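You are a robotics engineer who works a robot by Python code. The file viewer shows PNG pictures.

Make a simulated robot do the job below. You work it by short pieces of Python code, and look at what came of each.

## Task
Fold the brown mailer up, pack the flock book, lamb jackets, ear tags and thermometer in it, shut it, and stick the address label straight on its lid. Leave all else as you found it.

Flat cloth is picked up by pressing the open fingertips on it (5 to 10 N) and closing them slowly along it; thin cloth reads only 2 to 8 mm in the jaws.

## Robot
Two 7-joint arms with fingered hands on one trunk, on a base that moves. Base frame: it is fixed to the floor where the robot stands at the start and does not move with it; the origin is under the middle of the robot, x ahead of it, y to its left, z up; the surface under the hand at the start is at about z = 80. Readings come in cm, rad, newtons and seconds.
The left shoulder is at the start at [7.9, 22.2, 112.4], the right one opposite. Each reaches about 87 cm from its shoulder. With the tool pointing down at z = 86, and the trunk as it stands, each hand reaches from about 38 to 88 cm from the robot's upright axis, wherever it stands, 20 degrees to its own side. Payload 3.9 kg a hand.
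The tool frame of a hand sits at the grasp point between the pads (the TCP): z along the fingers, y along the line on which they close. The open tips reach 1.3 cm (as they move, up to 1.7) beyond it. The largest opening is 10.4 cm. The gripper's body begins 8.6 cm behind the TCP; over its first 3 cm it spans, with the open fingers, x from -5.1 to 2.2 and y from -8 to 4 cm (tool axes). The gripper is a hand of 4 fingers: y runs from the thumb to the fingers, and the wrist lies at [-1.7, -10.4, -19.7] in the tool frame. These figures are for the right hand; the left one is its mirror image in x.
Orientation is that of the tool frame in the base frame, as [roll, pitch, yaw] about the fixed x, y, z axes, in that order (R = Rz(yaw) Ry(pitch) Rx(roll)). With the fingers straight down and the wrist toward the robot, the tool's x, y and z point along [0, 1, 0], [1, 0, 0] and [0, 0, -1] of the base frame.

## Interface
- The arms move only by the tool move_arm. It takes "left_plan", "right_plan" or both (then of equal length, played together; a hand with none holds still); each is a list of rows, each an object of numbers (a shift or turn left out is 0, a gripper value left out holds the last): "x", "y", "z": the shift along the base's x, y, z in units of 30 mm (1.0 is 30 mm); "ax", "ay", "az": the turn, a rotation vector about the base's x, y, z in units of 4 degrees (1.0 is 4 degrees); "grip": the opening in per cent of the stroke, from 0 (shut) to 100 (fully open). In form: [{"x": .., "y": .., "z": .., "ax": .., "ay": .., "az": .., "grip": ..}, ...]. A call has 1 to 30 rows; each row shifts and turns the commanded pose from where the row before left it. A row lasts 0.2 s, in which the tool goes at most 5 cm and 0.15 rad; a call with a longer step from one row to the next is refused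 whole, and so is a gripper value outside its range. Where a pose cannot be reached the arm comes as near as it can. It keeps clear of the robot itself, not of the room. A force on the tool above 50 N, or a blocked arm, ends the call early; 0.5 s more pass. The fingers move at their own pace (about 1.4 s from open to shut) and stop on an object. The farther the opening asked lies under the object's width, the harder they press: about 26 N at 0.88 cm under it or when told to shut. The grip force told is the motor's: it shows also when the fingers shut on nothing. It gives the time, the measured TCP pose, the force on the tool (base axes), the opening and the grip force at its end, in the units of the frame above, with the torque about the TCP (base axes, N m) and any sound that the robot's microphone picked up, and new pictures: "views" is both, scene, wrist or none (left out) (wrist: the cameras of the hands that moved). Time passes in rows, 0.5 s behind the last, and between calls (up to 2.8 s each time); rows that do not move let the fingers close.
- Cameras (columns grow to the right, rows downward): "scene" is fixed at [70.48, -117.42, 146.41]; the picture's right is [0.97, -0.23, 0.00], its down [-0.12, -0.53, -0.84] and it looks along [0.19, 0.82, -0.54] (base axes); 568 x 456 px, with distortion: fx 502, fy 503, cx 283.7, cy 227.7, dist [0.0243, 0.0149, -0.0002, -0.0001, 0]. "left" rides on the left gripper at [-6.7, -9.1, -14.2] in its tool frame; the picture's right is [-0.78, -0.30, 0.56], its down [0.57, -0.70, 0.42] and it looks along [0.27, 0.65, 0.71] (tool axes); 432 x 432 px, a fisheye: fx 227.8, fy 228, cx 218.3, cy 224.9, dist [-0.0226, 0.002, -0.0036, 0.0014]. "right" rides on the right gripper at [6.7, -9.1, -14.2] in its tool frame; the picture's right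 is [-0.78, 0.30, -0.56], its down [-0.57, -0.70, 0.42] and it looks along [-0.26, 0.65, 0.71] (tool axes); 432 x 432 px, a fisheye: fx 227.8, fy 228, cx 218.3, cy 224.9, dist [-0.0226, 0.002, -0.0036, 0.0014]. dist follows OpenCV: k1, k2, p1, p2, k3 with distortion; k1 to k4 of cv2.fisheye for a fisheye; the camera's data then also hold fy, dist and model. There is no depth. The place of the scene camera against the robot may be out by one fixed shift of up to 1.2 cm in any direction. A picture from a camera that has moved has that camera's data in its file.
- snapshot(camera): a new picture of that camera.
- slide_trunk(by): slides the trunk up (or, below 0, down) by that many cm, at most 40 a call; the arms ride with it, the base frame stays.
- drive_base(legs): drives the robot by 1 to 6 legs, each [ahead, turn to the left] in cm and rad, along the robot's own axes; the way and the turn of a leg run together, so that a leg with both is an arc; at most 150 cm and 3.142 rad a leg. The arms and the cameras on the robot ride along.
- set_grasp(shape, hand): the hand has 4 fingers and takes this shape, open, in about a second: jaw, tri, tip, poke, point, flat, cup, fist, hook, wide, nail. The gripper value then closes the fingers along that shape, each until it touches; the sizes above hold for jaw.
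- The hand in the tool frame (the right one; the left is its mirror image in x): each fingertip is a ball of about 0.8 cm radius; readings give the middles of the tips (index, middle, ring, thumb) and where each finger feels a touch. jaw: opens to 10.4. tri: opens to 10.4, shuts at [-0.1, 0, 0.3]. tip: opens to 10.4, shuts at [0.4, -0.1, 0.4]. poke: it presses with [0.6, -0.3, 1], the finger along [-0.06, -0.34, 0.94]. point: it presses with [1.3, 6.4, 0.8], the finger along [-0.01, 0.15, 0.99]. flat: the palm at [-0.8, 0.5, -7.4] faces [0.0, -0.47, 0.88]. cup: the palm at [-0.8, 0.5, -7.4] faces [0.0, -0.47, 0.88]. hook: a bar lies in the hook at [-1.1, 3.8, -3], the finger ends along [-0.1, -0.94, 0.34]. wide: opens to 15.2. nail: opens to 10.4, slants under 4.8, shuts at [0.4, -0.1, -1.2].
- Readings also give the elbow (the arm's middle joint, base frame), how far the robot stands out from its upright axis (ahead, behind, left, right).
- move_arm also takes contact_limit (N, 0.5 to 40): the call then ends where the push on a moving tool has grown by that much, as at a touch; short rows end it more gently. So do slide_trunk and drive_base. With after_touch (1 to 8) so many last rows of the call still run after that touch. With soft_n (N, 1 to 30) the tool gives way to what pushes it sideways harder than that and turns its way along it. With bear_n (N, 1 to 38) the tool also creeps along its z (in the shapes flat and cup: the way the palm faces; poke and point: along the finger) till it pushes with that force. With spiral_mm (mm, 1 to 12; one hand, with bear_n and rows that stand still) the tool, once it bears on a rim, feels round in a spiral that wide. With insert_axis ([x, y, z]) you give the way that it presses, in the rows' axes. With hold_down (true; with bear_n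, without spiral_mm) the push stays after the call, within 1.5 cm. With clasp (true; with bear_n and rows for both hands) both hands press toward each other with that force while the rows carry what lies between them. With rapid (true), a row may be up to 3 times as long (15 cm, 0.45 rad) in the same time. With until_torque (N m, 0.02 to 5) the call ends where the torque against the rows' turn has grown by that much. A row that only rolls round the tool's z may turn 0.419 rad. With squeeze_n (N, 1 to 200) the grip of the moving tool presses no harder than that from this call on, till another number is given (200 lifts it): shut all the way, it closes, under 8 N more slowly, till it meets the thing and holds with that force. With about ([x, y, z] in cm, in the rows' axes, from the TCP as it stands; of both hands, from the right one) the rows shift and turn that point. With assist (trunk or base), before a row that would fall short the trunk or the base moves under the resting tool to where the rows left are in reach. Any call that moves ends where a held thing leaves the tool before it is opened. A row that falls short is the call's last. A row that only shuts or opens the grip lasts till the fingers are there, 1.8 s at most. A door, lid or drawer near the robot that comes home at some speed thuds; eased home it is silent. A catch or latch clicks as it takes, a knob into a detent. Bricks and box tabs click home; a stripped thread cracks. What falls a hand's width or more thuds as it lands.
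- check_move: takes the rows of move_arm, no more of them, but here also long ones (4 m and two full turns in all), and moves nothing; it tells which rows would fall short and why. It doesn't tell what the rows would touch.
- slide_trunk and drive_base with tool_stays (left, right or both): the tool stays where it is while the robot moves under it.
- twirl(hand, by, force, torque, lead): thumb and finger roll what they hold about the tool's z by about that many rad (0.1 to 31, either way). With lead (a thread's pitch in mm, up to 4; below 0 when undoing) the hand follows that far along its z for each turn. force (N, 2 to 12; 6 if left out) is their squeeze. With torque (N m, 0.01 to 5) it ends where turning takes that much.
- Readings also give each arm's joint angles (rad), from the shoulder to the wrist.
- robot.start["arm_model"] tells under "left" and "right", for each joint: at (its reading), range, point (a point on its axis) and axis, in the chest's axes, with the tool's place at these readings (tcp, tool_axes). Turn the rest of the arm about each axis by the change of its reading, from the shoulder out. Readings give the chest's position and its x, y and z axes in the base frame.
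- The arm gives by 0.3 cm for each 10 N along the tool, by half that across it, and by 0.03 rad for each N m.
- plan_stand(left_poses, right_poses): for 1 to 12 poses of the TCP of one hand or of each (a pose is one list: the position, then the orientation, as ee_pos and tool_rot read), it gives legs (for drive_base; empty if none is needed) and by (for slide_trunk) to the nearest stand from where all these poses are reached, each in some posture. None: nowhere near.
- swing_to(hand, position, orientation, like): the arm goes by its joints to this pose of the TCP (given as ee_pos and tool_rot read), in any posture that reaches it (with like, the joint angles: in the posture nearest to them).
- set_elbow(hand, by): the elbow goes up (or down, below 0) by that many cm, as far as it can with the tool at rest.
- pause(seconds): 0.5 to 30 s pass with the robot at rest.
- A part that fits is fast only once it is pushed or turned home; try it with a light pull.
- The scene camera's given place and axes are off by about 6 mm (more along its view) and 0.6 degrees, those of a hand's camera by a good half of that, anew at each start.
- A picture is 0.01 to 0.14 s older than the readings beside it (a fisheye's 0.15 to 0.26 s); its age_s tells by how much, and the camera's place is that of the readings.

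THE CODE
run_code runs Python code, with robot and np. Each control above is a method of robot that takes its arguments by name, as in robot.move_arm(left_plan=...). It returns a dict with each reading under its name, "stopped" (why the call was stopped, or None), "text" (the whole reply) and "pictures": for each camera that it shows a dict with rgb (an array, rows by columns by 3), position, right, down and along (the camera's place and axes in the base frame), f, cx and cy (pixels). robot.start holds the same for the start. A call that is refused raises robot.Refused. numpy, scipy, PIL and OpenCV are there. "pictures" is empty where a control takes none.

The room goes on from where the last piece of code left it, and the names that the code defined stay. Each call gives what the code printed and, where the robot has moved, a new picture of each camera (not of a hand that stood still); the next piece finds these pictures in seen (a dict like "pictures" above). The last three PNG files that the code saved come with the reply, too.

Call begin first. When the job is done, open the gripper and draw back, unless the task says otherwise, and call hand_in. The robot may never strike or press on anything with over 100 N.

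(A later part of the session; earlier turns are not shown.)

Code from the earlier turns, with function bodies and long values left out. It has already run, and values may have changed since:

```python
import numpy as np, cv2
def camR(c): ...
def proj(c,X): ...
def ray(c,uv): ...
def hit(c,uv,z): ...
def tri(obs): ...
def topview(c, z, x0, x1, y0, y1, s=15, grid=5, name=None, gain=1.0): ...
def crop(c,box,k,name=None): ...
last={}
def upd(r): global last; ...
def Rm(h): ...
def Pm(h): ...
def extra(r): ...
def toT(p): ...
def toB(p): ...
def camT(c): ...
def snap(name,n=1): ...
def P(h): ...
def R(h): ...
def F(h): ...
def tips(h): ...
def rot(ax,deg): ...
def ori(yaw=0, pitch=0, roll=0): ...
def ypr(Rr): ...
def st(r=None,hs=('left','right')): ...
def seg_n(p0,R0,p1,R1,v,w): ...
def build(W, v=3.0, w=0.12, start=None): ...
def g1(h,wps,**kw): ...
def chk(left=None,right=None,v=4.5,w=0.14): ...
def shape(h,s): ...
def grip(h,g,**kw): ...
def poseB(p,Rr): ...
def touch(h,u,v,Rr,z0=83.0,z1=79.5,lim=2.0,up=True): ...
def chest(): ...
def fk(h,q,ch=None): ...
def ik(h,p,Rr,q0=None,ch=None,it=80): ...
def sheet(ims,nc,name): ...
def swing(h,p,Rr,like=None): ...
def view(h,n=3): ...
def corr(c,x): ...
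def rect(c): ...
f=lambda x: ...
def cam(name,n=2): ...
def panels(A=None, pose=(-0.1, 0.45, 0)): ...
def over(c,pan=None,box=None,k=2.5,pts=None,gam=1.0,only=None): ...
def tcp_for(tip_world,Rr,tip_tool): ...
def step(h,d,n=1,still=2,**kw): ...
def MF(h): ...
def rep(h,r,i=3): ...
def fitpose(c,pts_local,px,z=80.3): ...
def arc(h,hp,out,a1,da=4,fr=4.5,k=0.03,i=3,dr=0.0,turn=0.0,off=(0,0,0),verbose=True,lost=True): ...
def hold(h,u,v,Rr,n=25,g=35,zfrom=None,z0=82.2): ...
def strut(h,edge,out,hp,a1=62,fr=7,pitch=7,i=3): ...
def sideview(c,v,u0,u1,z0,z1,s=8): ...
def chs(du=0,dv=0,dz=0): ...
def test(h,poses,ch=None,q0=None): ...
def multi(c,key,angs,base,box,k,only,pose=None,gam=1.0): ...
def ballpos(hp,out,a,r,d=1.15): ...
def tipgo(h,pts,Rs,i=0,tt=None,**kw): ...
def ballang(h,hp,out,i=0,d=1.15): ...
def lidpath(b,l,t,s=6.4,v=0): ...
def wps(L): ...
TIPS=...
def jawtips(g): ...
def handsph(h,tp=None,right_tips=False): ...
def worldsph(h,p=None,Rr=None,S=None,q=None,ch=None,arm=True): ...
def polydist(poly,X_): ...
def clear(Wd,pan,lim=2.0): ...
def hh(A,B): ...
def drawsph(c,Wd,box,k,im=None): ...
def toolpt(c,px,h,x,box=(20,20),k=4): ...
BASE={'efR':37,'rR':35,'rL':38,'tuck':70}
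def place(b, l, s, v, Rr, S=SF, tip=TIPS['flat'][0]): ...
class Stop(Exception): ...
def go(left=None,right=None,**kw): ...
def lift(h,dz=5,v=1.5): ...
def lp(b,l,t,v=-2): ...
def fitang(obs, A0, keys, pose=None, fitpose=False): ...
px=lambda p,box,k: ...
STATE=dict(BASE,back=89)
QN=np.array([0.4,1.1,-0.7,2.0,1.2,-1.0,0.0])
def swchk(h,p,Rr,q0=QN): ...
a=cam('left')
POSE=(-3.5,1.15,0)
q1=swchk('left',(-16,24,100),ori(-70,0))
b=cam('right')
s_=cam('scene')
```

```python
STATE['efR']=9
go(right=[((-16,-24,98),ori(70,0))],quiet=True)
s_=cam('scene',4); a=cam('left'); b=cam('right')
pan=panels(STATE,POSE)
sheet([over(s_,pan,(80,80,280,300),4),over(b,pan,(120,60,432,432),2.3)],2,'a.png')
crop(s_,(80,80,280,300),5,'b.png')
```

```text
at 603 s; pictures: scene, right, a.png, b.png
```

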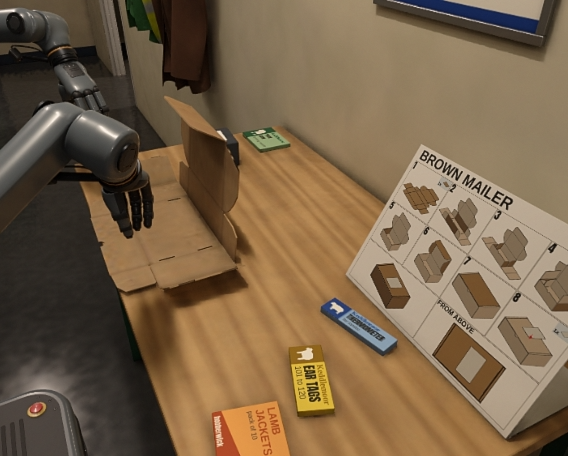

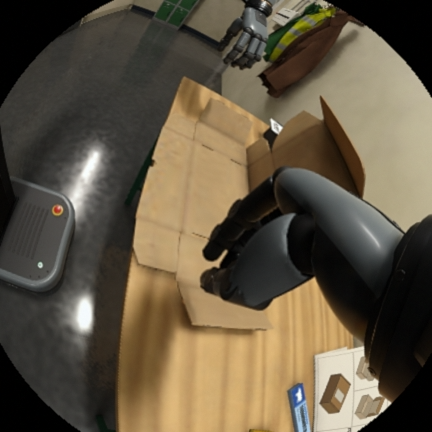

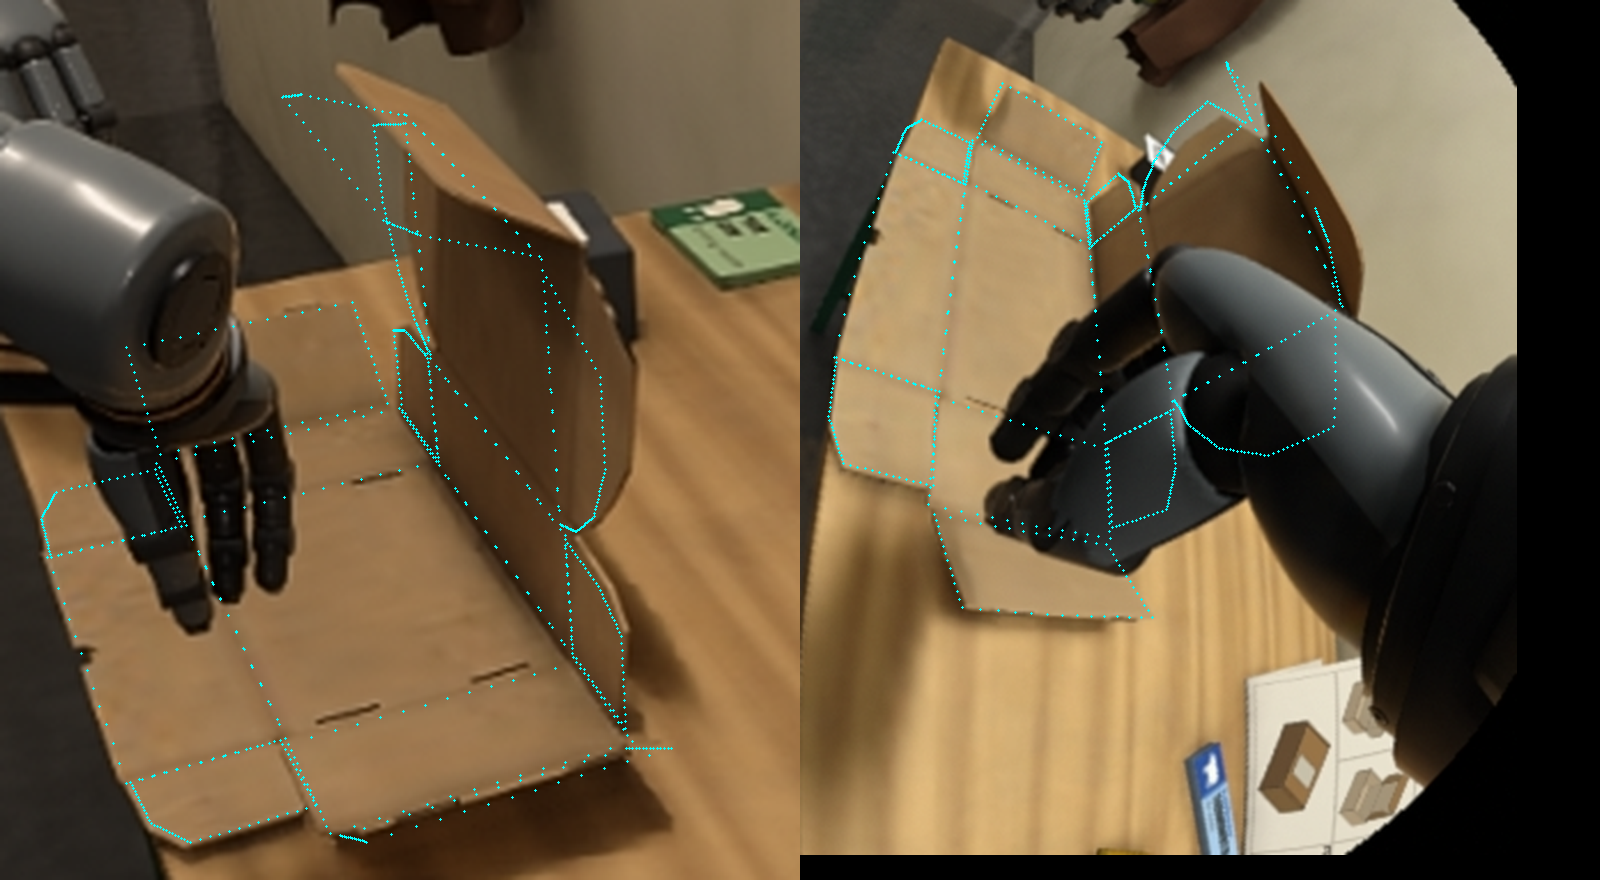

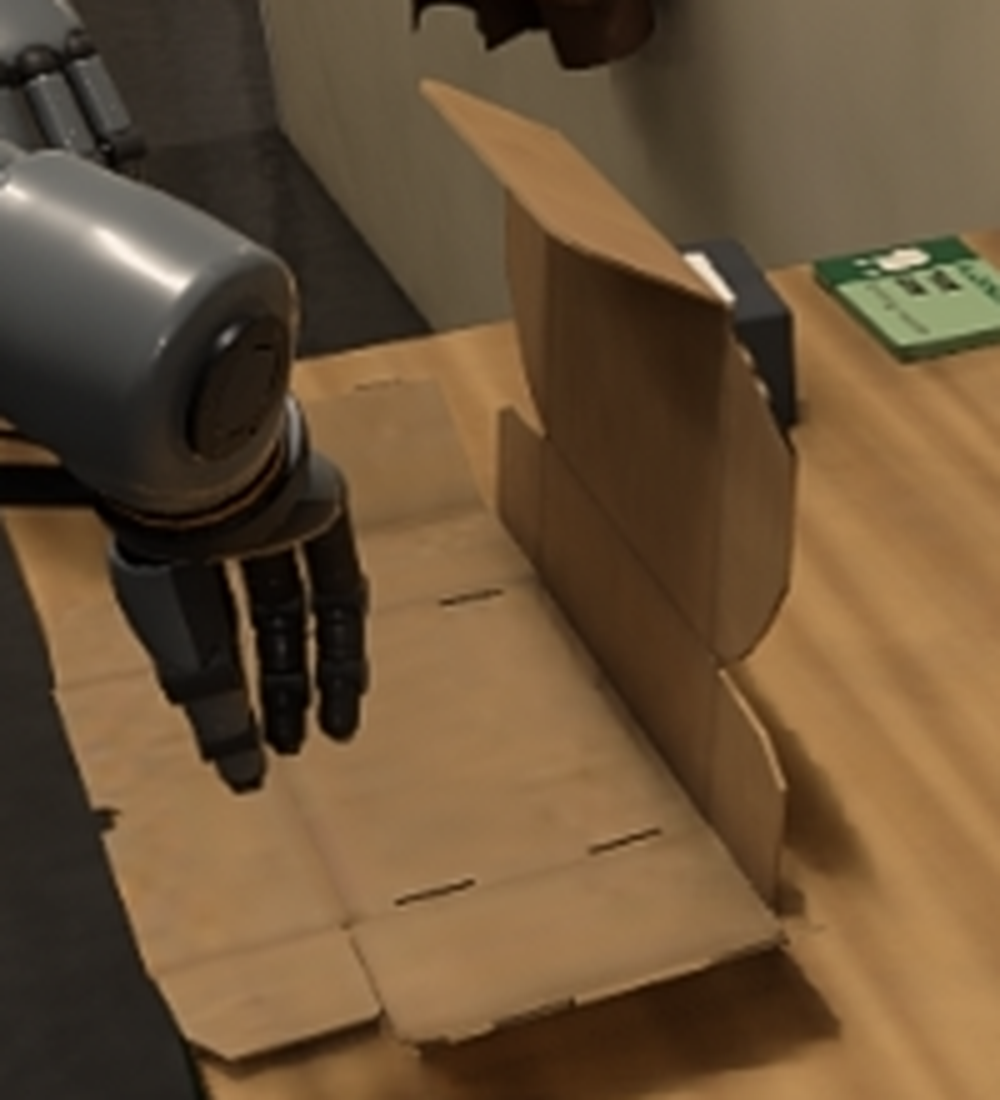

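```python
B=(80,80)
x=fitang([(s_,'back',1,px((720,660),B,5)),(s_,'back',2,px((545,435),B,5)),(s_,'lid',1,px((727,307),B,5)),(s_,'lid',2,px((555,131),B,5)),(s_,'tuck',2,px((560,235),B,5)),(s_,'tuck',3,px((425,85),B,5)),(s_,'ebR',2,px((783,790),B,5)),(s_,'ebL',2,px((499,410),B,5))],dict(STATE),['back','lid','tuck'])
STATE.update(back=x[0],lid=x[1],tuck=x[2])
hold('left',-3.5,8.5,ori(-85),25,g=60,zfrom=92)
grip('right',100); print(last['right_fingertips'])
hpF=np.array([POSE[0]-8.3,-4,80.35]); oF=(-1,0,0)
WL=worldsph('left'); q=None; th=np.array(last['right_fingertips'][3])
for a,r_,pi in [(-3,9.0,50),(10,7.5,50),(40,6.8,45),(80,6.5,35),(120,6.5,25)]:
    Rr=ori(10,pi); p=tcp_for(ballpos(hpF,oF,a,r_),Rr,th); q,e1,e2=ik('right',p,Rr,q0=q); Wd=worldsph('right',p,Rr,None,q); pan=panels(dict(STATE,front=max(a,0)),POSE)
    print(a,p,round(e1,1),q,fk('right',q)[2][3],clear(Wd,pan),'| L',clear(WL,pan,2),hh(Wd,WL))
```

```text
{'back': np.float64(84.9), 'lid': np.float64(-2.8), 'tuck': np.float64(65.3)} [] res [-0.2  1.3  0.   1.1  1.7  1.9  0.5  1.4 -1.  -0.7 -1.1 -0.3  0.8  0.6  0.2  0.3]
  left [-3.43  8.45 81.55] ypr [-84.9   0.4   0.3] F [-4.7  4.4 25.5] open 6.08 gf 0.0 jaw
[[1.19, 5.92, 0.35], [-1.12, 5.96, 0.42], [-3.45, 5.85, 0.0], [0.03, -6.0, 0.09]]
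-3 [-16.99  -3.37  83.38] 0.0 [-0.73 -0.07 -0.6   2.03  0.7   0.16 -1.05] [-69.81 -17.16 100.66] {'front': (0.4, 35)} | L {'floor': (-0.2, 8), 'sL': (1.2, 36), 'table': (0.2, 8)} 8.6
10 [-15.65  -3.37  85.17] 0.0 [-0.73 -0.13 -0.57  2.09  0.86  0.06 -1.24] [-69.5  -15.6  100.84] {'front': (-0.8, 35), 'table': (-0.3, 36)} | L {'floor': (-0.2, 8), 'sL': (1.2, 36), 'table': (0.2, 8)} 7.7
40 [-13.63  -3.3   88.15] 0.0 [-0.76 -0.34 -0.6   1.99 -0.35 -0.03 -0.2 ] [-68.02  -9.86 102.24] {'front': (-0.3, 35)} | L {'floor': (-0.2, 8), 'sL': (1.2, 36), 'table': (0.2, 8)} 6.4
80 [-9.27 -3.19 90.07] 0.0 [-0.14  0.35 -0.77  1.96 -0.86 -0.72  1.11] [-54.7  -30.17  96.26] {'front': (0.2, 36)} | L {'floor': (-0.2, 8), 'sL': (1.2, 36), 'table': (0.2, 8)} 4.9
120 [-4.22 -3.09 89.17] 0.0 [ 0.14  0.4  -0.8   1.88 -0.46 -0.93  0.99] [-46.19 -31.32  97.3 ] {'front': (0.3, 36)} | L {'floor': (-0.2, 8), 'front': (1.9, 30), 'sL': (1.2, 36), 'table': (0.2, 8)} 4.3
at 611 s; pictures: scene, right, left
```

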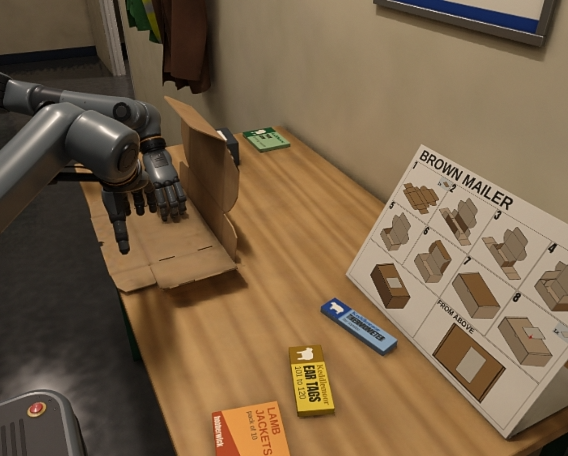

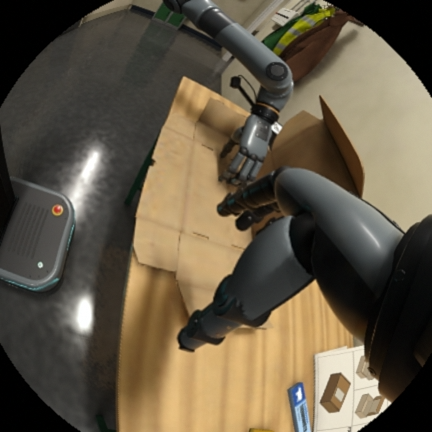

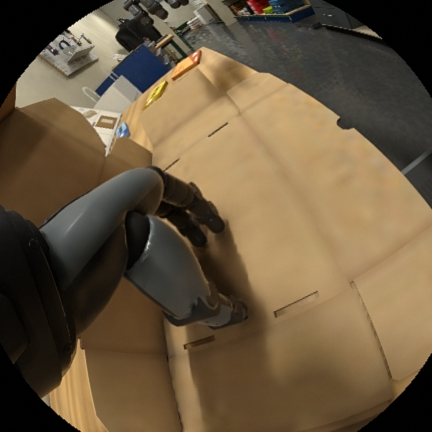

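```python
shape('right','nail'); grip('right',45); th=np.array(last['right_fingertips'][3]); print(th)
Rr=ori(15,22)
tipgo('right',[(-23,-5,90),(-23,-5,81),(-21.8,-5,79.0)],Rr,i=3,tt=th,quiet=True)
print(tips('right'),last['right_joint angles'],clear(worldsph('right'),panels(STATE,POSE)))
r=tipgo('right',[(-19.8,-5,79.0)],Rr,i=3,tt=th,v=0.08,contact_limit=2); print(tips('right'))
```

```text
[ 0.13 -2.99 -1.02]
[[-16.98  -2.89  81.39]
 [-20.7   -6.21  83.24]
 [-20.81  -8.11  83.9 ]
 [-22.39  -5.26  79.12]] [-0.538, 0.155, -0.665, 1.934, -0.728, -0.464, 0.665] {'front': (0.2, 8), 'table': (0.6, 8)}
t 623.9 stopped: stopped in row 29 (right hand): the force on the tool changed by as much as was asked; the commanded pose now lies on the row's line, as far along as the tool got | left_still pressing with: 25 | left_touch: [[-1.59, 4.18, 1.2], [0.9, 3.73, 1.26], -, [-0.43, -4.36, 1.29]] | right joints allow a turn about the tool's z of: [0.175, -2.094] | stopped in row 29 (right hand): the force on the tool changed by as much as was asked; the commanded pose now lies on the row's line, as far along as the tool got
  right [-16.94  -4.22  79.07] ypr [14.7 22.  -0.1] F [ 0.4 -0.1  0.2] open 4.69 gf 0.0 nail
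[[-14.95  -2.65  81.27]
 [-18.71  -5.91  83.14]
 [-18.84  -7.8   83.81]
 [-20.38  -4.98  79.02]]
at 624 s; pictures: scene, right
```

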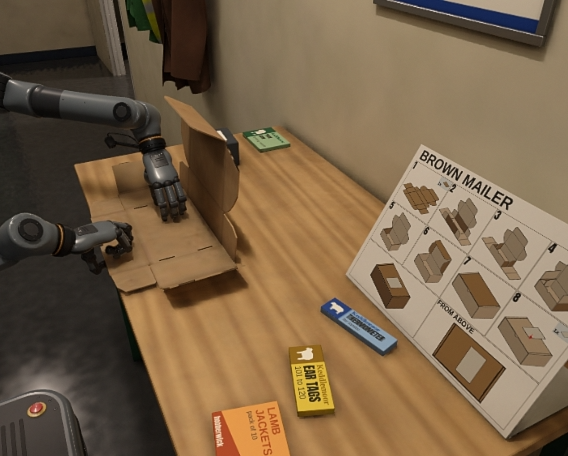

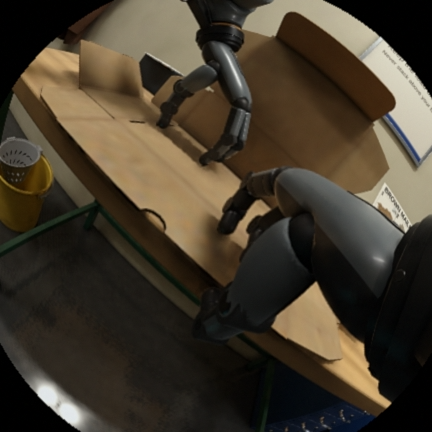

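```python
hpF=np.array([POSE[0]-8.25,-5,80.35])
for d in [(0,0,0.6),(0.05,0,0.7),(0.15,0,0.7),(0.5,0,0.5),(0.7,0,0.4)]:
    r=step('right',d,3,3); rep('right',r); 
print(ballang('right',hpF,oF,3,1.0))
```

```text
[-16.95  -4.43  79.54] tip [-20.39  -5.18  79.49] MF [-0.24 -0.36 -0.87] touch [None, None, None, [-0.11, -2.64, -1.75]]  
[-16.82  -4.3   80.25] tip [-20.18  -5.15  80.14] MF [-2.6  -0.42 -2.18] touch [None, None, None, [-0.33, -2.78, -1.13]]  
[-16.71  -4.31  81.04] tip [-20.14  -5.06  81.08] MF [-1.75  0.15 -2.51] touch [None, None, None, [0.04, -2.75, -1.82]]  
[-16.32  -4.36  81.44] tip [-19.7   -5.24  81.4 ] MF [-2.82  0.59 -2.84] touch [None, None, None, [0.0, -2.69, -1.82]]  
[-15.53  -4.38  81.81] tip [-18.91  -5.13  81.78] MF [-3.95 -0.49 -3.24] touch [None, None, None, [-0.02, -2.68, -1.8]]  
(np.float64(19.126900556040212), np.float64(7.233737799347903))
at 631 s; pictures: scene, right
```

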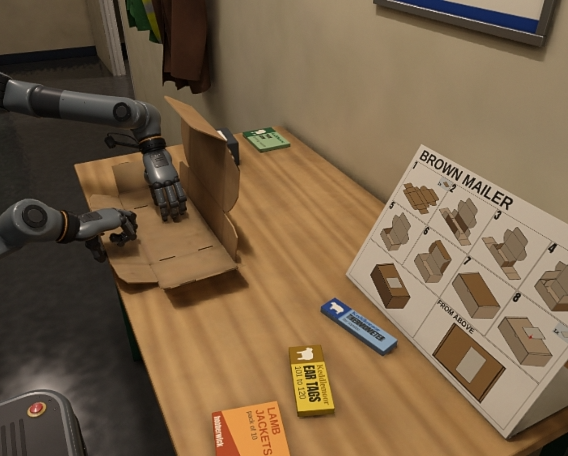

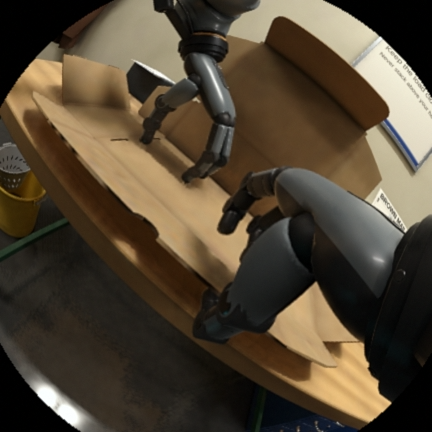

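```python
th=np.array(last['right_fingertips'][3])
for seq in ([28,38,48,58],[68,78,88,98],[105,112,118]):
    r=tipgo('right',[ballpos(hpF,oF,a,7.0,1.0) for a in seq],[ori(15,22-a*0.06) for a in seq],i=3,tt=th,v=0.5,quiet=True,contact_limit=10)
    r2=upd(robot.pause(seconds=0.5)); print(seq,r['stopped'],ballang('right',hpF,oF,3,1.0),MF('right'),r2.get('right_touch'))
    if r['stopped']: break
s0=cam('scene')
r=tipgo('right',[ballpos(hpF,oF,a,7.0,1.0) for a in (105,90,75,65)],ori(15,16),i=3,tt=th,v=0.8,quiet=True)
r2=upd(robot.pause(seconds=1)); print(r2.get('right_touch'))
s_=cam('scene'); c=cam('right')
only=['front','efR','efL']
sheet([over(s0,panels(dict(STATE,front=118),POSE),(90,160,230,300),5,only=only),over(s_,panels(dict(STATE,front=90),POSE),(90,160,230,300),5,only=only)],2,'a.png')
```

```text
[28, 38, 48, 58] None (np.float64(58.09019851657267), np.float64(7.098252461580382)) [-2.39 -0.14 -3.23] [None, None, None, [-0.1, -2.65, -1.53]]
[68, 78, 88, 98] None (np.float64(99.19341366214351), np.float64(7.166965731035184)) [-3.24 -0.62 -0.11] [None, None, None, [-0.57, -2.62, -0.45]]
[105, 112, 118] None (np.float64(117.12645183023233), np.float64(7.184928032768834)) [-5.09 -0.46  0.14] [None, None, None, [-0.35, -2.59, -0.51]]
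None
at 643 s; pictures: scene, right, a.png
```

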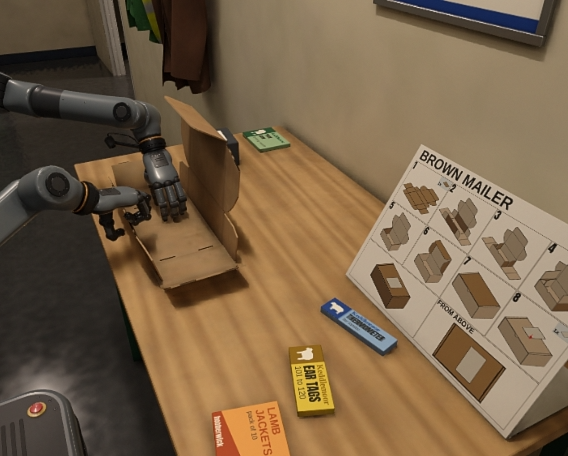

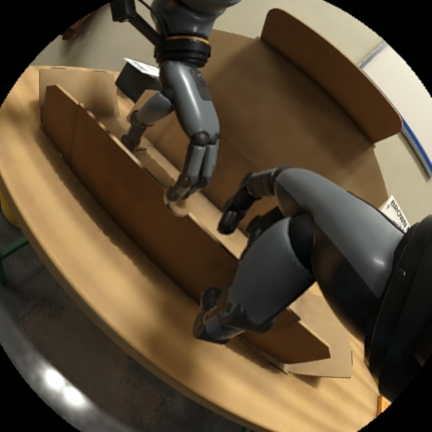

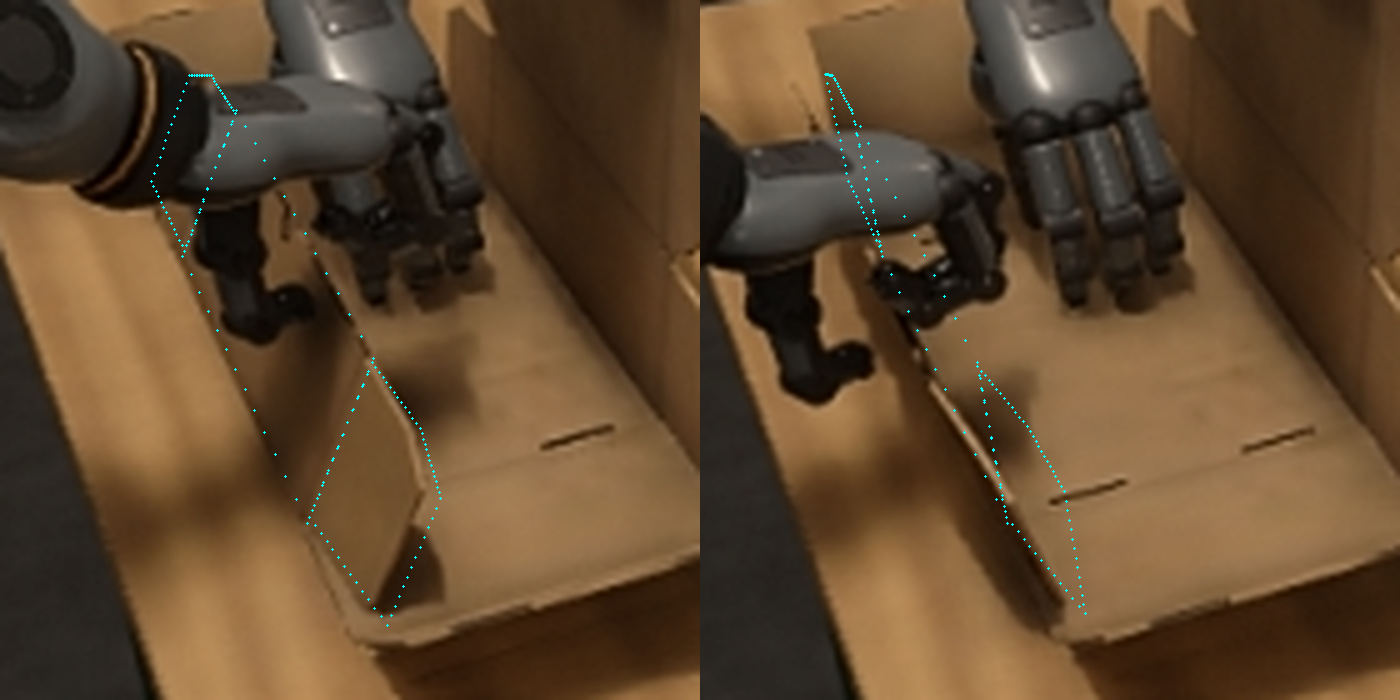

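```python
lift('left',1.5)
hold('left',-2.0,8.5,ori(-88),25,g=60)
def overfront(amax,dwell=3):
    seq=list(np.arange(75,amax,10))+[amax]
    r=tipgo('right',[ballpos(hpF,oF,a,7.0,1.0) for a in seq],ori(15,16),i=3,tt=th,v=0.5,quiet=True,contact_limit=12)
    for k in range(dwell):
        r2=upd(robot.pause(seconds=1)); print(r['stopped'],ballang('right',hpF,oF,3,1.0),MF('right'),r2.get('right_touch'))
    s0=cam('scene')
    r=tipgo('right',[ballpos(hpF,oF,a,7.0,1.0) for a in (115,100,85,70)],ori(15,16),i=3,tt=th,v=0.8,quiet=True)
    r2=upd(robot.pause(seconds=1)); print(r2.get('right_touch'))
    s_=cam('scene'); c=cam('right')
    sheet([over(s0,panels(dict(STATE,front=amax),POSE),(90,160,230,300),5,only=only),over(s_,panels(dict(STATE,front=90),POSE),(90,160,230,300),5,only=only),multi(c,'front',(80,90),STATE,(20,60,360,400),2,only)],2,'a.png')
overfront(130)
```

```text
left [-1.91  8.31 81.54] ypr [-87.9   0.5   0.4] F [-3.   5.1 26.3] open 6.45 gf 0.1 jaw
None (np.float64(128.1554409084406), np.float64(7.229352190237574)) [-3.41  0.99  1.47] [None, None, None, [-0.41, -2.61, -0.44]]
None (np.float64(128.3278178932979), np.float64(7.19267744157461)) [-3.27  1.56  0.91] [None, None, None, [-0.38, -2.52, -0.5]]
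None (np.float64(128.98714999144767), np.float64(7.157532075411865)) [-2.76  1.78  1.29] [None, None, None, [-0.52, -2.6, -0.43]]
None
at 658 s; pictures: scene, right, left, a.png
```

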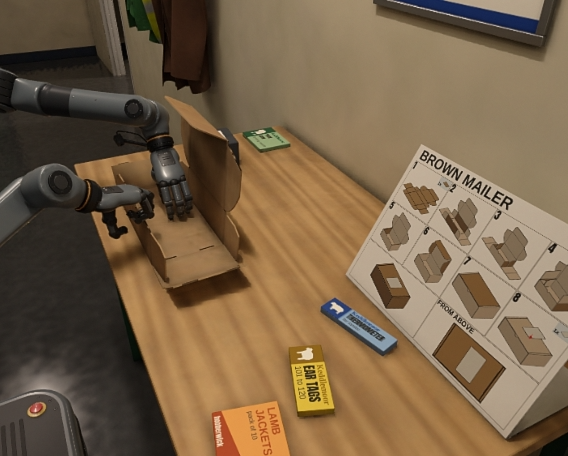

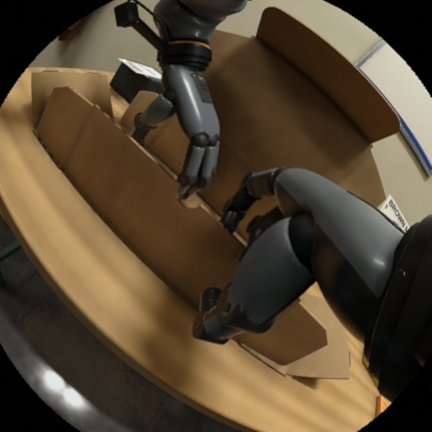

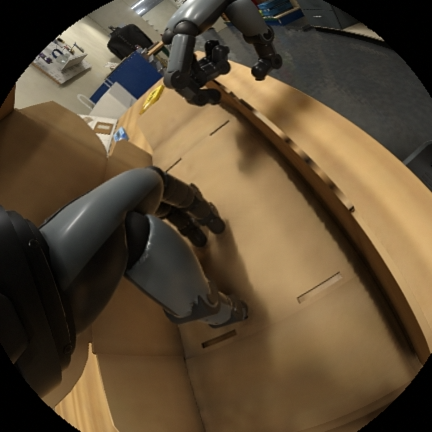

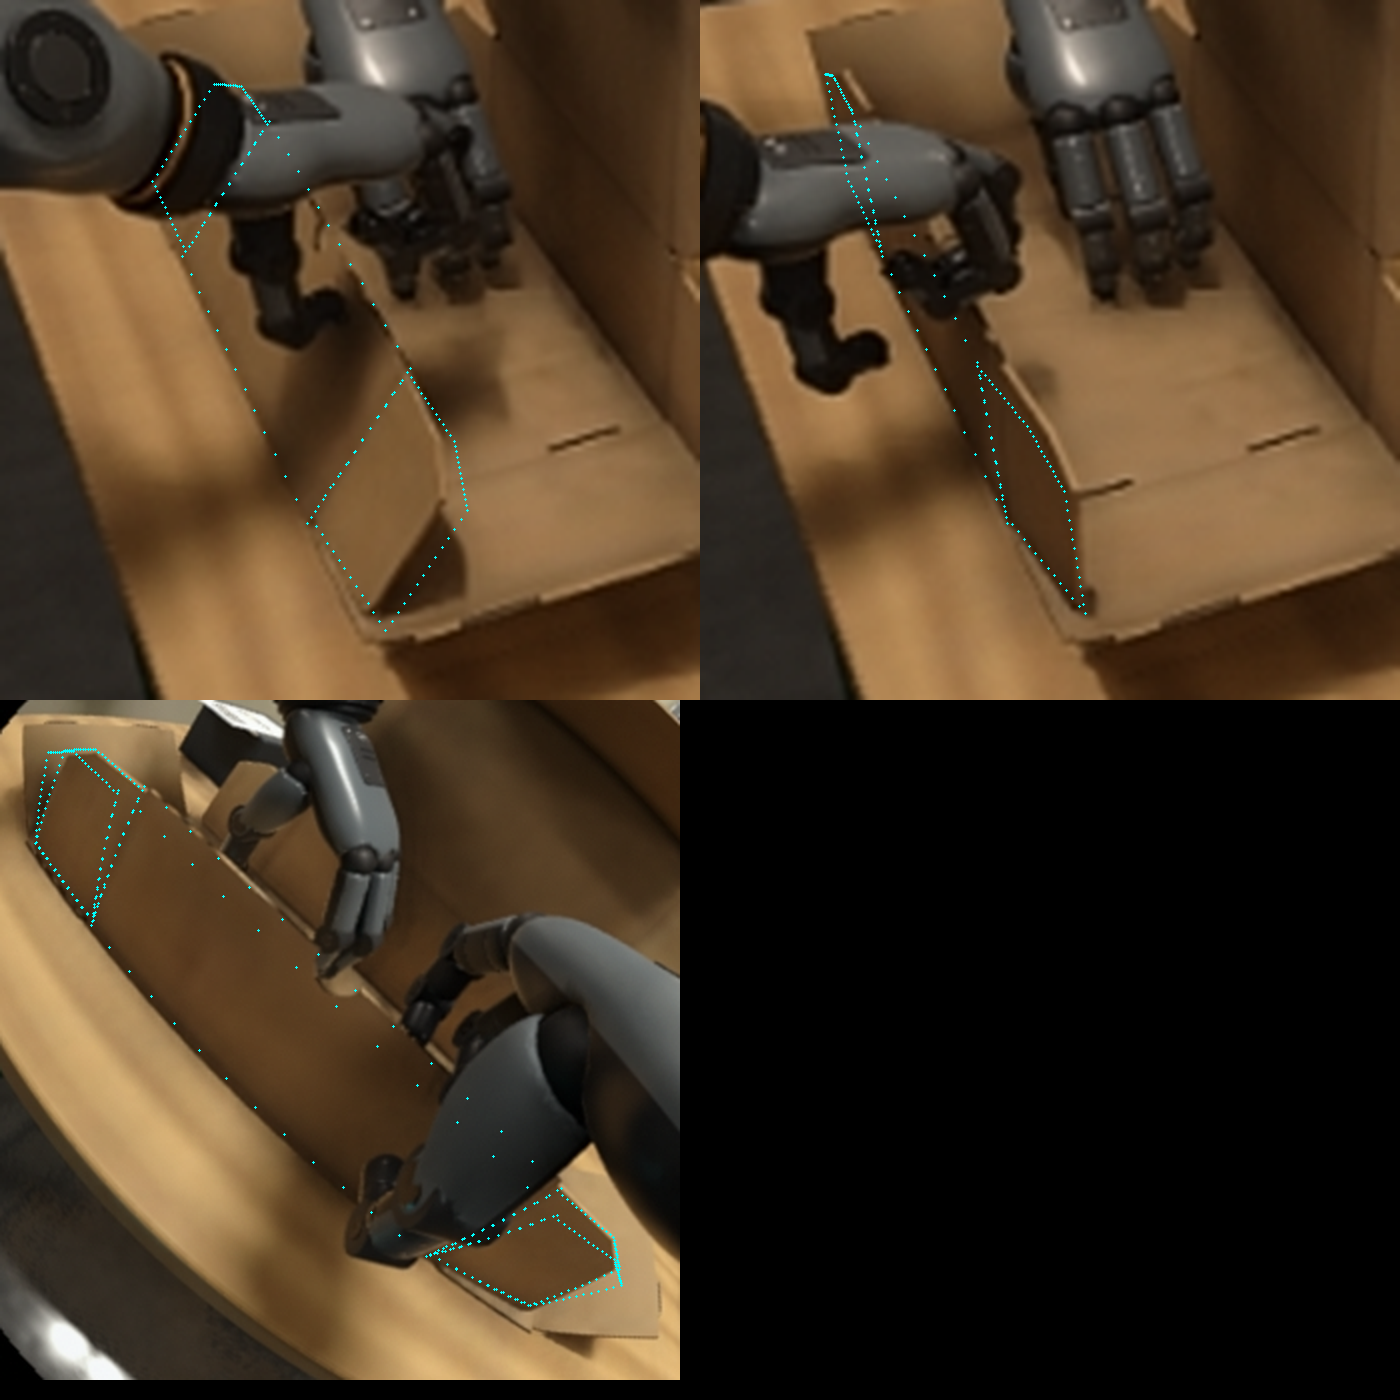

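```python
go(right=[(P('right')+[-1,0,5],None),((-18,-20,98),ori(45,10))],quiet=True)
r2=upd(robot.pause(seconds=5))
s_=cam('scene',4); b=cam('right',3)
STATE.update(front=95,efR=3)
crop(s_,(100,80,260,300),6,'a.png'); over(b,panels(STATE,POSE),(40,40,380,380),3.5).save('b.png')
```

```text
at 666 s; pictures: scene, right, a.png, b.png
```

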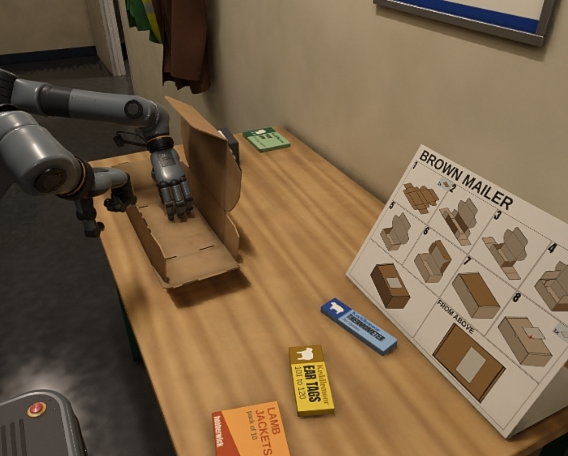

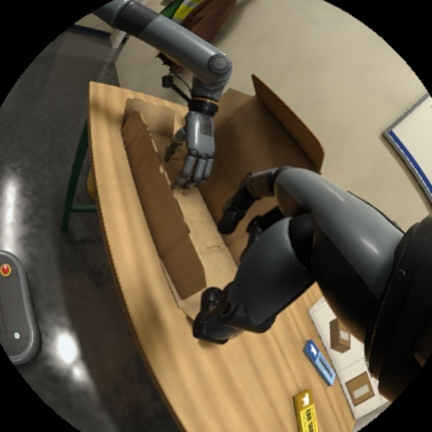

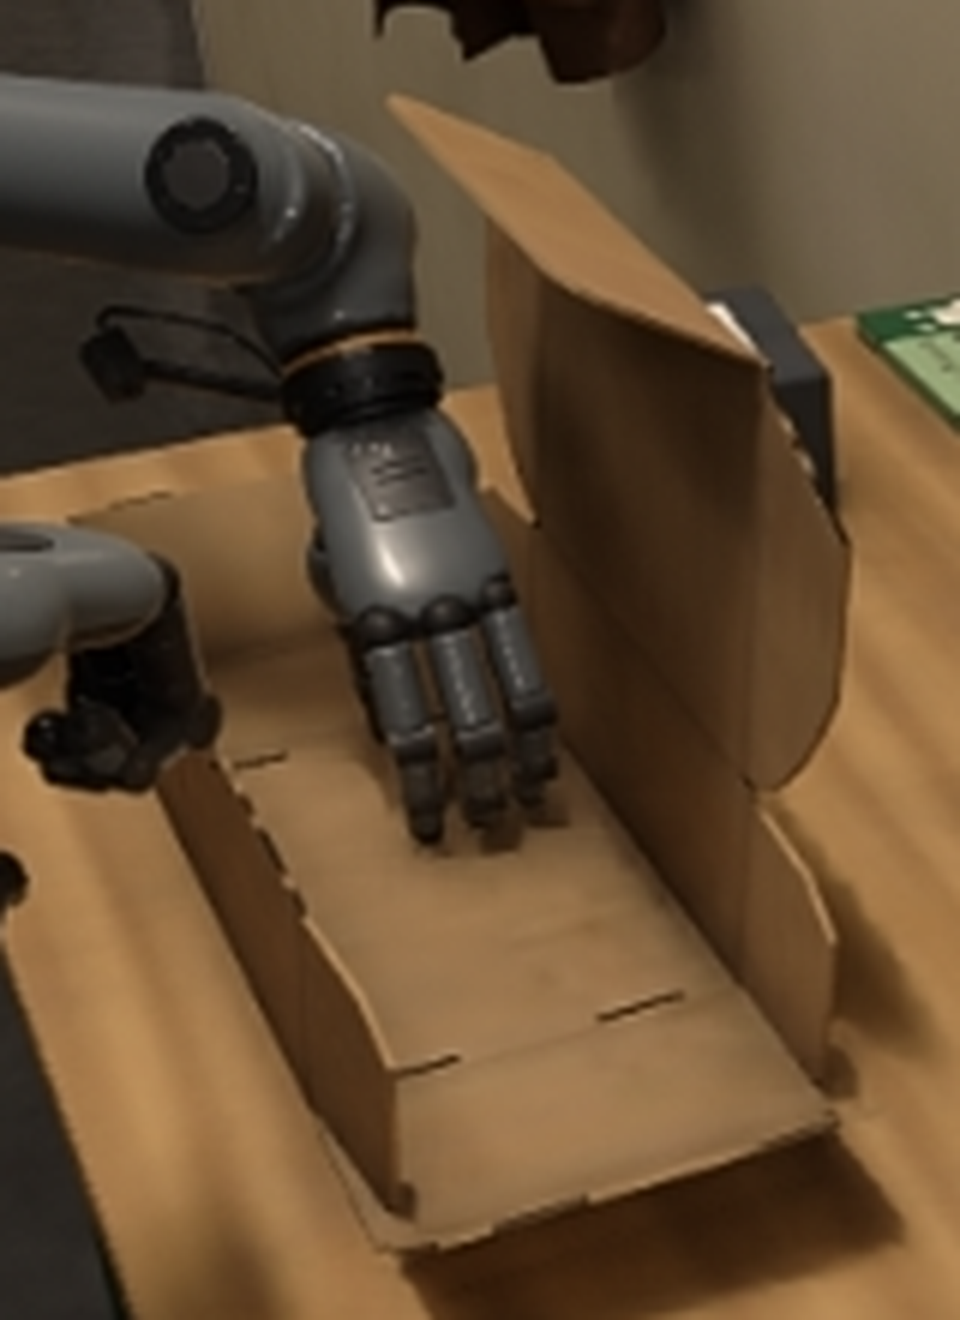

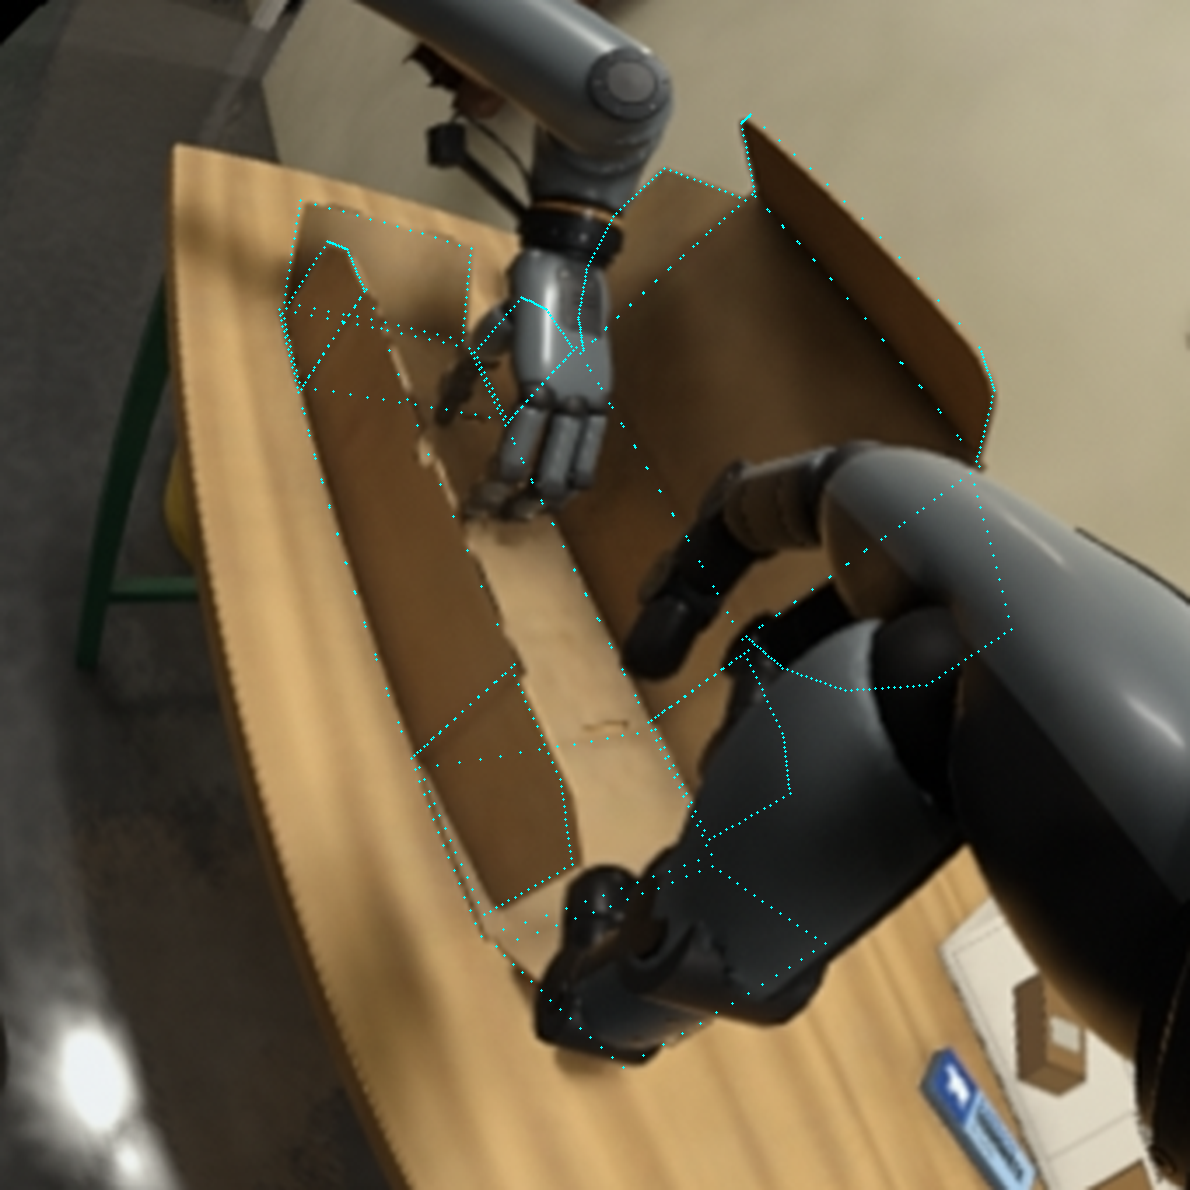

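```python
B=(100,80); Q=lambda p:px(p,B,6)
ob=[(s_,'back',1,Q((750,780))),(s_,'back',2,Q((535,525))),(s_,'back',0,Q((742,985))),(s_,'lid',1,Q((765,367))),(s_,'tuck',2,Q((572,288))),(s_,'ebR',2,Q((833,940))),(s_,'ebR',1,Q((824,1085))),(s_,'efR',2,Q((394,1070))),(s_,'efR',1,Q((398,1208))),(s_,'efR',4,Q((308,922))),(s_,'front',0,Q((316,1112)))]
x=fitang(ob,dict(STATE),['back','lid','tuck','front','efR'],fitpose=True)
```

```text
{'back': np.float64(82.4), 'lid': np.float64(-1.2), 'tuck': np.float64(68.9), 'front': np.float64(96.3), 'efR': np.float64(5.3)} [-3.57  1.4   1.26] res [ 0.4  1.9 -0.6  0.1 -0.2 -1.   2.2  0.9 -2.1 -0.9  0.6  0.1  0.2 -0.2  0.1 -0.5  0.3  1.9 -0.6 -1.7 -0.3 -1.1]
at 666 s; pictures: none, as the robot has not moved
```

```python
POSE=(-3.5,1.35,1.0); STATE.update(back=84,lid=-2,tuck=68,front=95,efR=4)
SP={h:handsph(h,TIPS['point'],True) for h in('left','right')}
TP={'right':np.array(TIPS['point'][0]),'left':np.array(TIPS['point'][0])*[-1,1,1]}
def onpanel(name,A,x,y,d):
    # point at flat-blank coordinates (x,y) of this panel, d cm out from the inner face on the outer side
    panels(A,POSE); M=panels.M[name]; return (M@np.array([x,y,-d+0.15,1]))[:3]
def earpt(name,a,r=6.2,hgt=5.6,d=1.1):
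    s=1 if name[-1]=='L' else -1; x=-(8.3+hgt) if name[1]=='f' else 8.3+hgt
    return onpanel(name,dict(STATE,**{name:a}),x,s*(12.35+r),d)
def evalpath(h,path,S,tt,skip=(7,8),show=True,key=None):
    o='left' if h=='right' else 'right'; WO=worldsph(o); q=None; out=[]
    for a,pt,o_ in path:
        Rr=ori(*o_); p=tcp_for(pt,Rr,tt); q,e1,e2=ik(h,p,Rr,q0=q); Wd=worldsph(h,p,Rr,S,q); out.append((p,Rr))
        A=dict(STATE); 
        if isinstance(a,dict): A.update(a)
        elif key: A[key]=a
        W2=Wd.copy(); W2[list(skip),3]=-5
        if show: print(a,np.array(pt).round(1),o_,'ik %.1f %.0f'%(e1,e2),q.round(1),clear(W2,panels(A,POSE),1.5),'hh',hh(Wd,WO))
    return out
pf=[(a,earpt('efR',a),o_) for a,o_ in [(-8,(35,-5)),(20,(40,-5)),(50,(50,-5)),(80,(60,-5)),(100,(70,-5)),(118,(75,-5))]]
evalpath('right',pf,SP['right'],TP['right'],key='efR'); print()
pb=[(a,earpt('ebR',a,r=6.5),o_) for a,o_ in [(-8,(95,25)),(20,(90,25)),(45,(85,20)),(70,(75,10)),(95,(62,0)),(118,(55,-5))]]
evalpath('right',pb,SP['right'],TP['right'],key='ebR')
```

```text
-8 [-12.8 -17.2  85.9] (35, -5) ik 0.0 0 [-0.2  0.7 -0.2  2.3  0.6 -1.2 -0. ] {'efR': (0.2, 6)} hh 20.7
20 [ -9.8 -17.3  85.7] (40, -5) ik 0.0 0 [-0.   1.  -0.4  2.2  0.8 -1.1  0. ] {'efR': (0.2, 6)} hh 19.6
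50 [ -6.9 -15.8  85.4] (50, -5) ik 0.0 0 [ 0.2  1.1 -0.6  2.   1.1 -1.  -0.1] {'efR': (0.1, 6)} hh 17.3
80 [ -5.1 -13.   85.3] (60, -5) ik 0.0 0 [ 0.4  1.1 -0.7  1.9  1.2 -1.  -0.3] {'efR': (0.0, 6)} hh 14.3
100 [ -4.9 -10.9  85.2] (70, -5) ik 0.0 0 [ 0.6  1.  -0.8  1.8  1.4 -1.  -0.5] {'efR': (-0.0, 6)} hh 12.1
118 [-5.2 -9.  85.3] (75, -5) ik 0.0 0 [ 0.6  1.  -0.8  1.8  1.4 -1.  -0.6] {'efR': (-0.1, 6)} hh 10.3

-8 [  7.5 -17.1  85.6] (95, 25) ik 6.9 3 [ 1.1  0.4 -0.2  0.1  1.6 -1.6 -2. ] {'ebR': (0.2, 6)} hh 18.6
20 [  4.4 -17.3  85.9] (90, 25) ik 3.1 1 [ 1.1  0.5 -0.2  0.1  1.6 -1.6 -2. ] {'ebR': (0.5, 6)} hh 18.1
45 [  1.8 -16.2  86.2] (85, 20) ik 106.2 173 [ 2.9  0.1  0.1  0.1  1.8 -2.  -3. ] {'ebR': (0.7, 6)} hh 16.8
70 [ -0.1 -14.1  86.4] (75, 10) ik 100.5 175 [ 2.9 -0.3  0.   0.1  2.1 -2.  -3. ] {'ebR': (0.7, 6)} hh 14.7
95 [ -0.9 -11.3  86.5] (62, 0) ik 107.2 152 [ 2.9 -0.1 -0.2  0.1  2.8 -2.  -3. ] {'ebR': (0.5, 6)} hh 12.0
118 [-0.6 -8.7 86.4] (55, -5) ik 100.1 149 [ 2.9 -0.4 -0.1  0.1  2.8 -2.  -3. ] {'ebR': (0.4, 6)} hh 9.4
at 666 s; pictures: none, as the robot has not moved
```

```python
lift('left',1.5)
r=upd(robot.drive_base(legs=[[10,0]],tool_stays='both')); st(r); print(toT([*last['robot x, y, heading'][:2],0]))
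hold('left',-3.0,8.0,ori(-85),15,g=60)
shape('right','point')
W=evalpath('right',pf,SP['right'],TP['right'],key='efR')
evalpath('right',pb,SP['right'],TP['right'],key='ebR')
print(last['left_joint angles'],last['right_joint angles'])
```

```text
t 667.4 stopped: None | left_touch: [[-1.52, 4.16, 1.24], [0.88, 3.79, 1.3], -, [-0.4, -4.4, 1.24]] | cut short: leg 1
  left [-1.92  8.41 81.64] ypr [-88.    0.2   0.5] F [-0.9 -0.3  2.2] open 6.21 gf 0.1 jaw
  right [-17.74 -19.66  97.91] ypr [45.1  9.6  0. ] F [-0.2 -0.1  0.6] open 4.66 gf 0.1 nail
[-59.47   0.41   0.  ]
  left [-3.14  7.96 81.59] ypr [-84.9   0.3   0.2] F [-2.3  2.  17.5] open 6.52 gf 0.1 jaw
-8 [-12.8 -17.2  85.9] (35, -5) ik 0.0 0 [-0.2  0.7 -0.2  2.3  0.6 -1.2 -0. ] {'efR': (0.2, 6)} hh 20.3
20 [ -9.8 -17.3  85.7] (40, -5) ik 0.0 0 [-0.1  1.  -0.4  2.2  0.8 -1.1  0. ] {'efR': (0.2, 6)} hh 19.3
50 [ -6.9 -15.8  85.4] (50, -5) ik 0.0 0 [ 0.2  1.1 -0.6  2.1  1.1 -1.  -0.1] {'efR': (0.1, 6)} hh 17.2
80 [ -5.1 -13.   85.3] (60, -5) ik 0.0 0 [ 0.4  1.1 -0.7  1.9  1.2 -1.  -0.3] {'efR': (0.0, 6)} hh 14.1
100 [ -4.9 -10.9  85.2] (70, -5) ik 0.0 0 [ 0.5  1.  -0.8  1.8  1.4 -1.  -0.5] {'efR': (-0.0, 6)} hh 11.9
118 [-5.2 -9.  85.3] (75, -5) ik 0.0 0 [ 0.6  1.  -0.8  1.8  1.4 -1.  -0.6] {'efR': (-0.1, 6)} hh 10.2
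-8 [  7.5 -17.1  85.6] (95, 25) ik 6.8 3 [ 1.1  0.4 -0.2  0.1  1.6 -1.6 -2. ] {'ebR': (0.2, 6)} hh 19.2
20 [  4.4 -17.3  85.9] (90, 25) ik 2.9 1 [ 1.1  0.5 -0.2  0.1  1.6 -1.6 -2. ] {'ebR': (0.5, 6)} hh 18.5
45 [  1.8 -16.2  86.2] (85, 20) ik 106.0 173 [ 2.9  0.1  0.1  0.1  1.8 -2.  -3. ] {'ebR': (0.7, 6)} hh 17.1
70 [ -0.1 -14.1  86.4] (75, 10) ik 100.7 175 [ 2.9 -0.3  0.   0.1  2.1 -2.  -3. ] {'ebR': (0.7, 6)} hh 14.8
95 [ -0.9 -11.3  86.5] (62, 0) ik 106.6 152 [ 2.9 -0.1 -0.2  0.1  2.8 -2.  -3. ] {'ebR': (0.5, 6)} hh 12.0
118 [-0.6 -8.7 86.4] (55, -5) ik 100.1 149 [ 2.9 -0.4 -0.1  0.1  2.8 -2.  -3. ] {'ebR': (0.4, 6)} hh 9.5
[0.682, 0.597, -0.817, 1.443, 1.388, -1.086, -0.895] [-0.101, -0.134, 0.133, 2.512, 0.546, -1.838, -0.668]
at 672 s; pictures: scene, right, left
```

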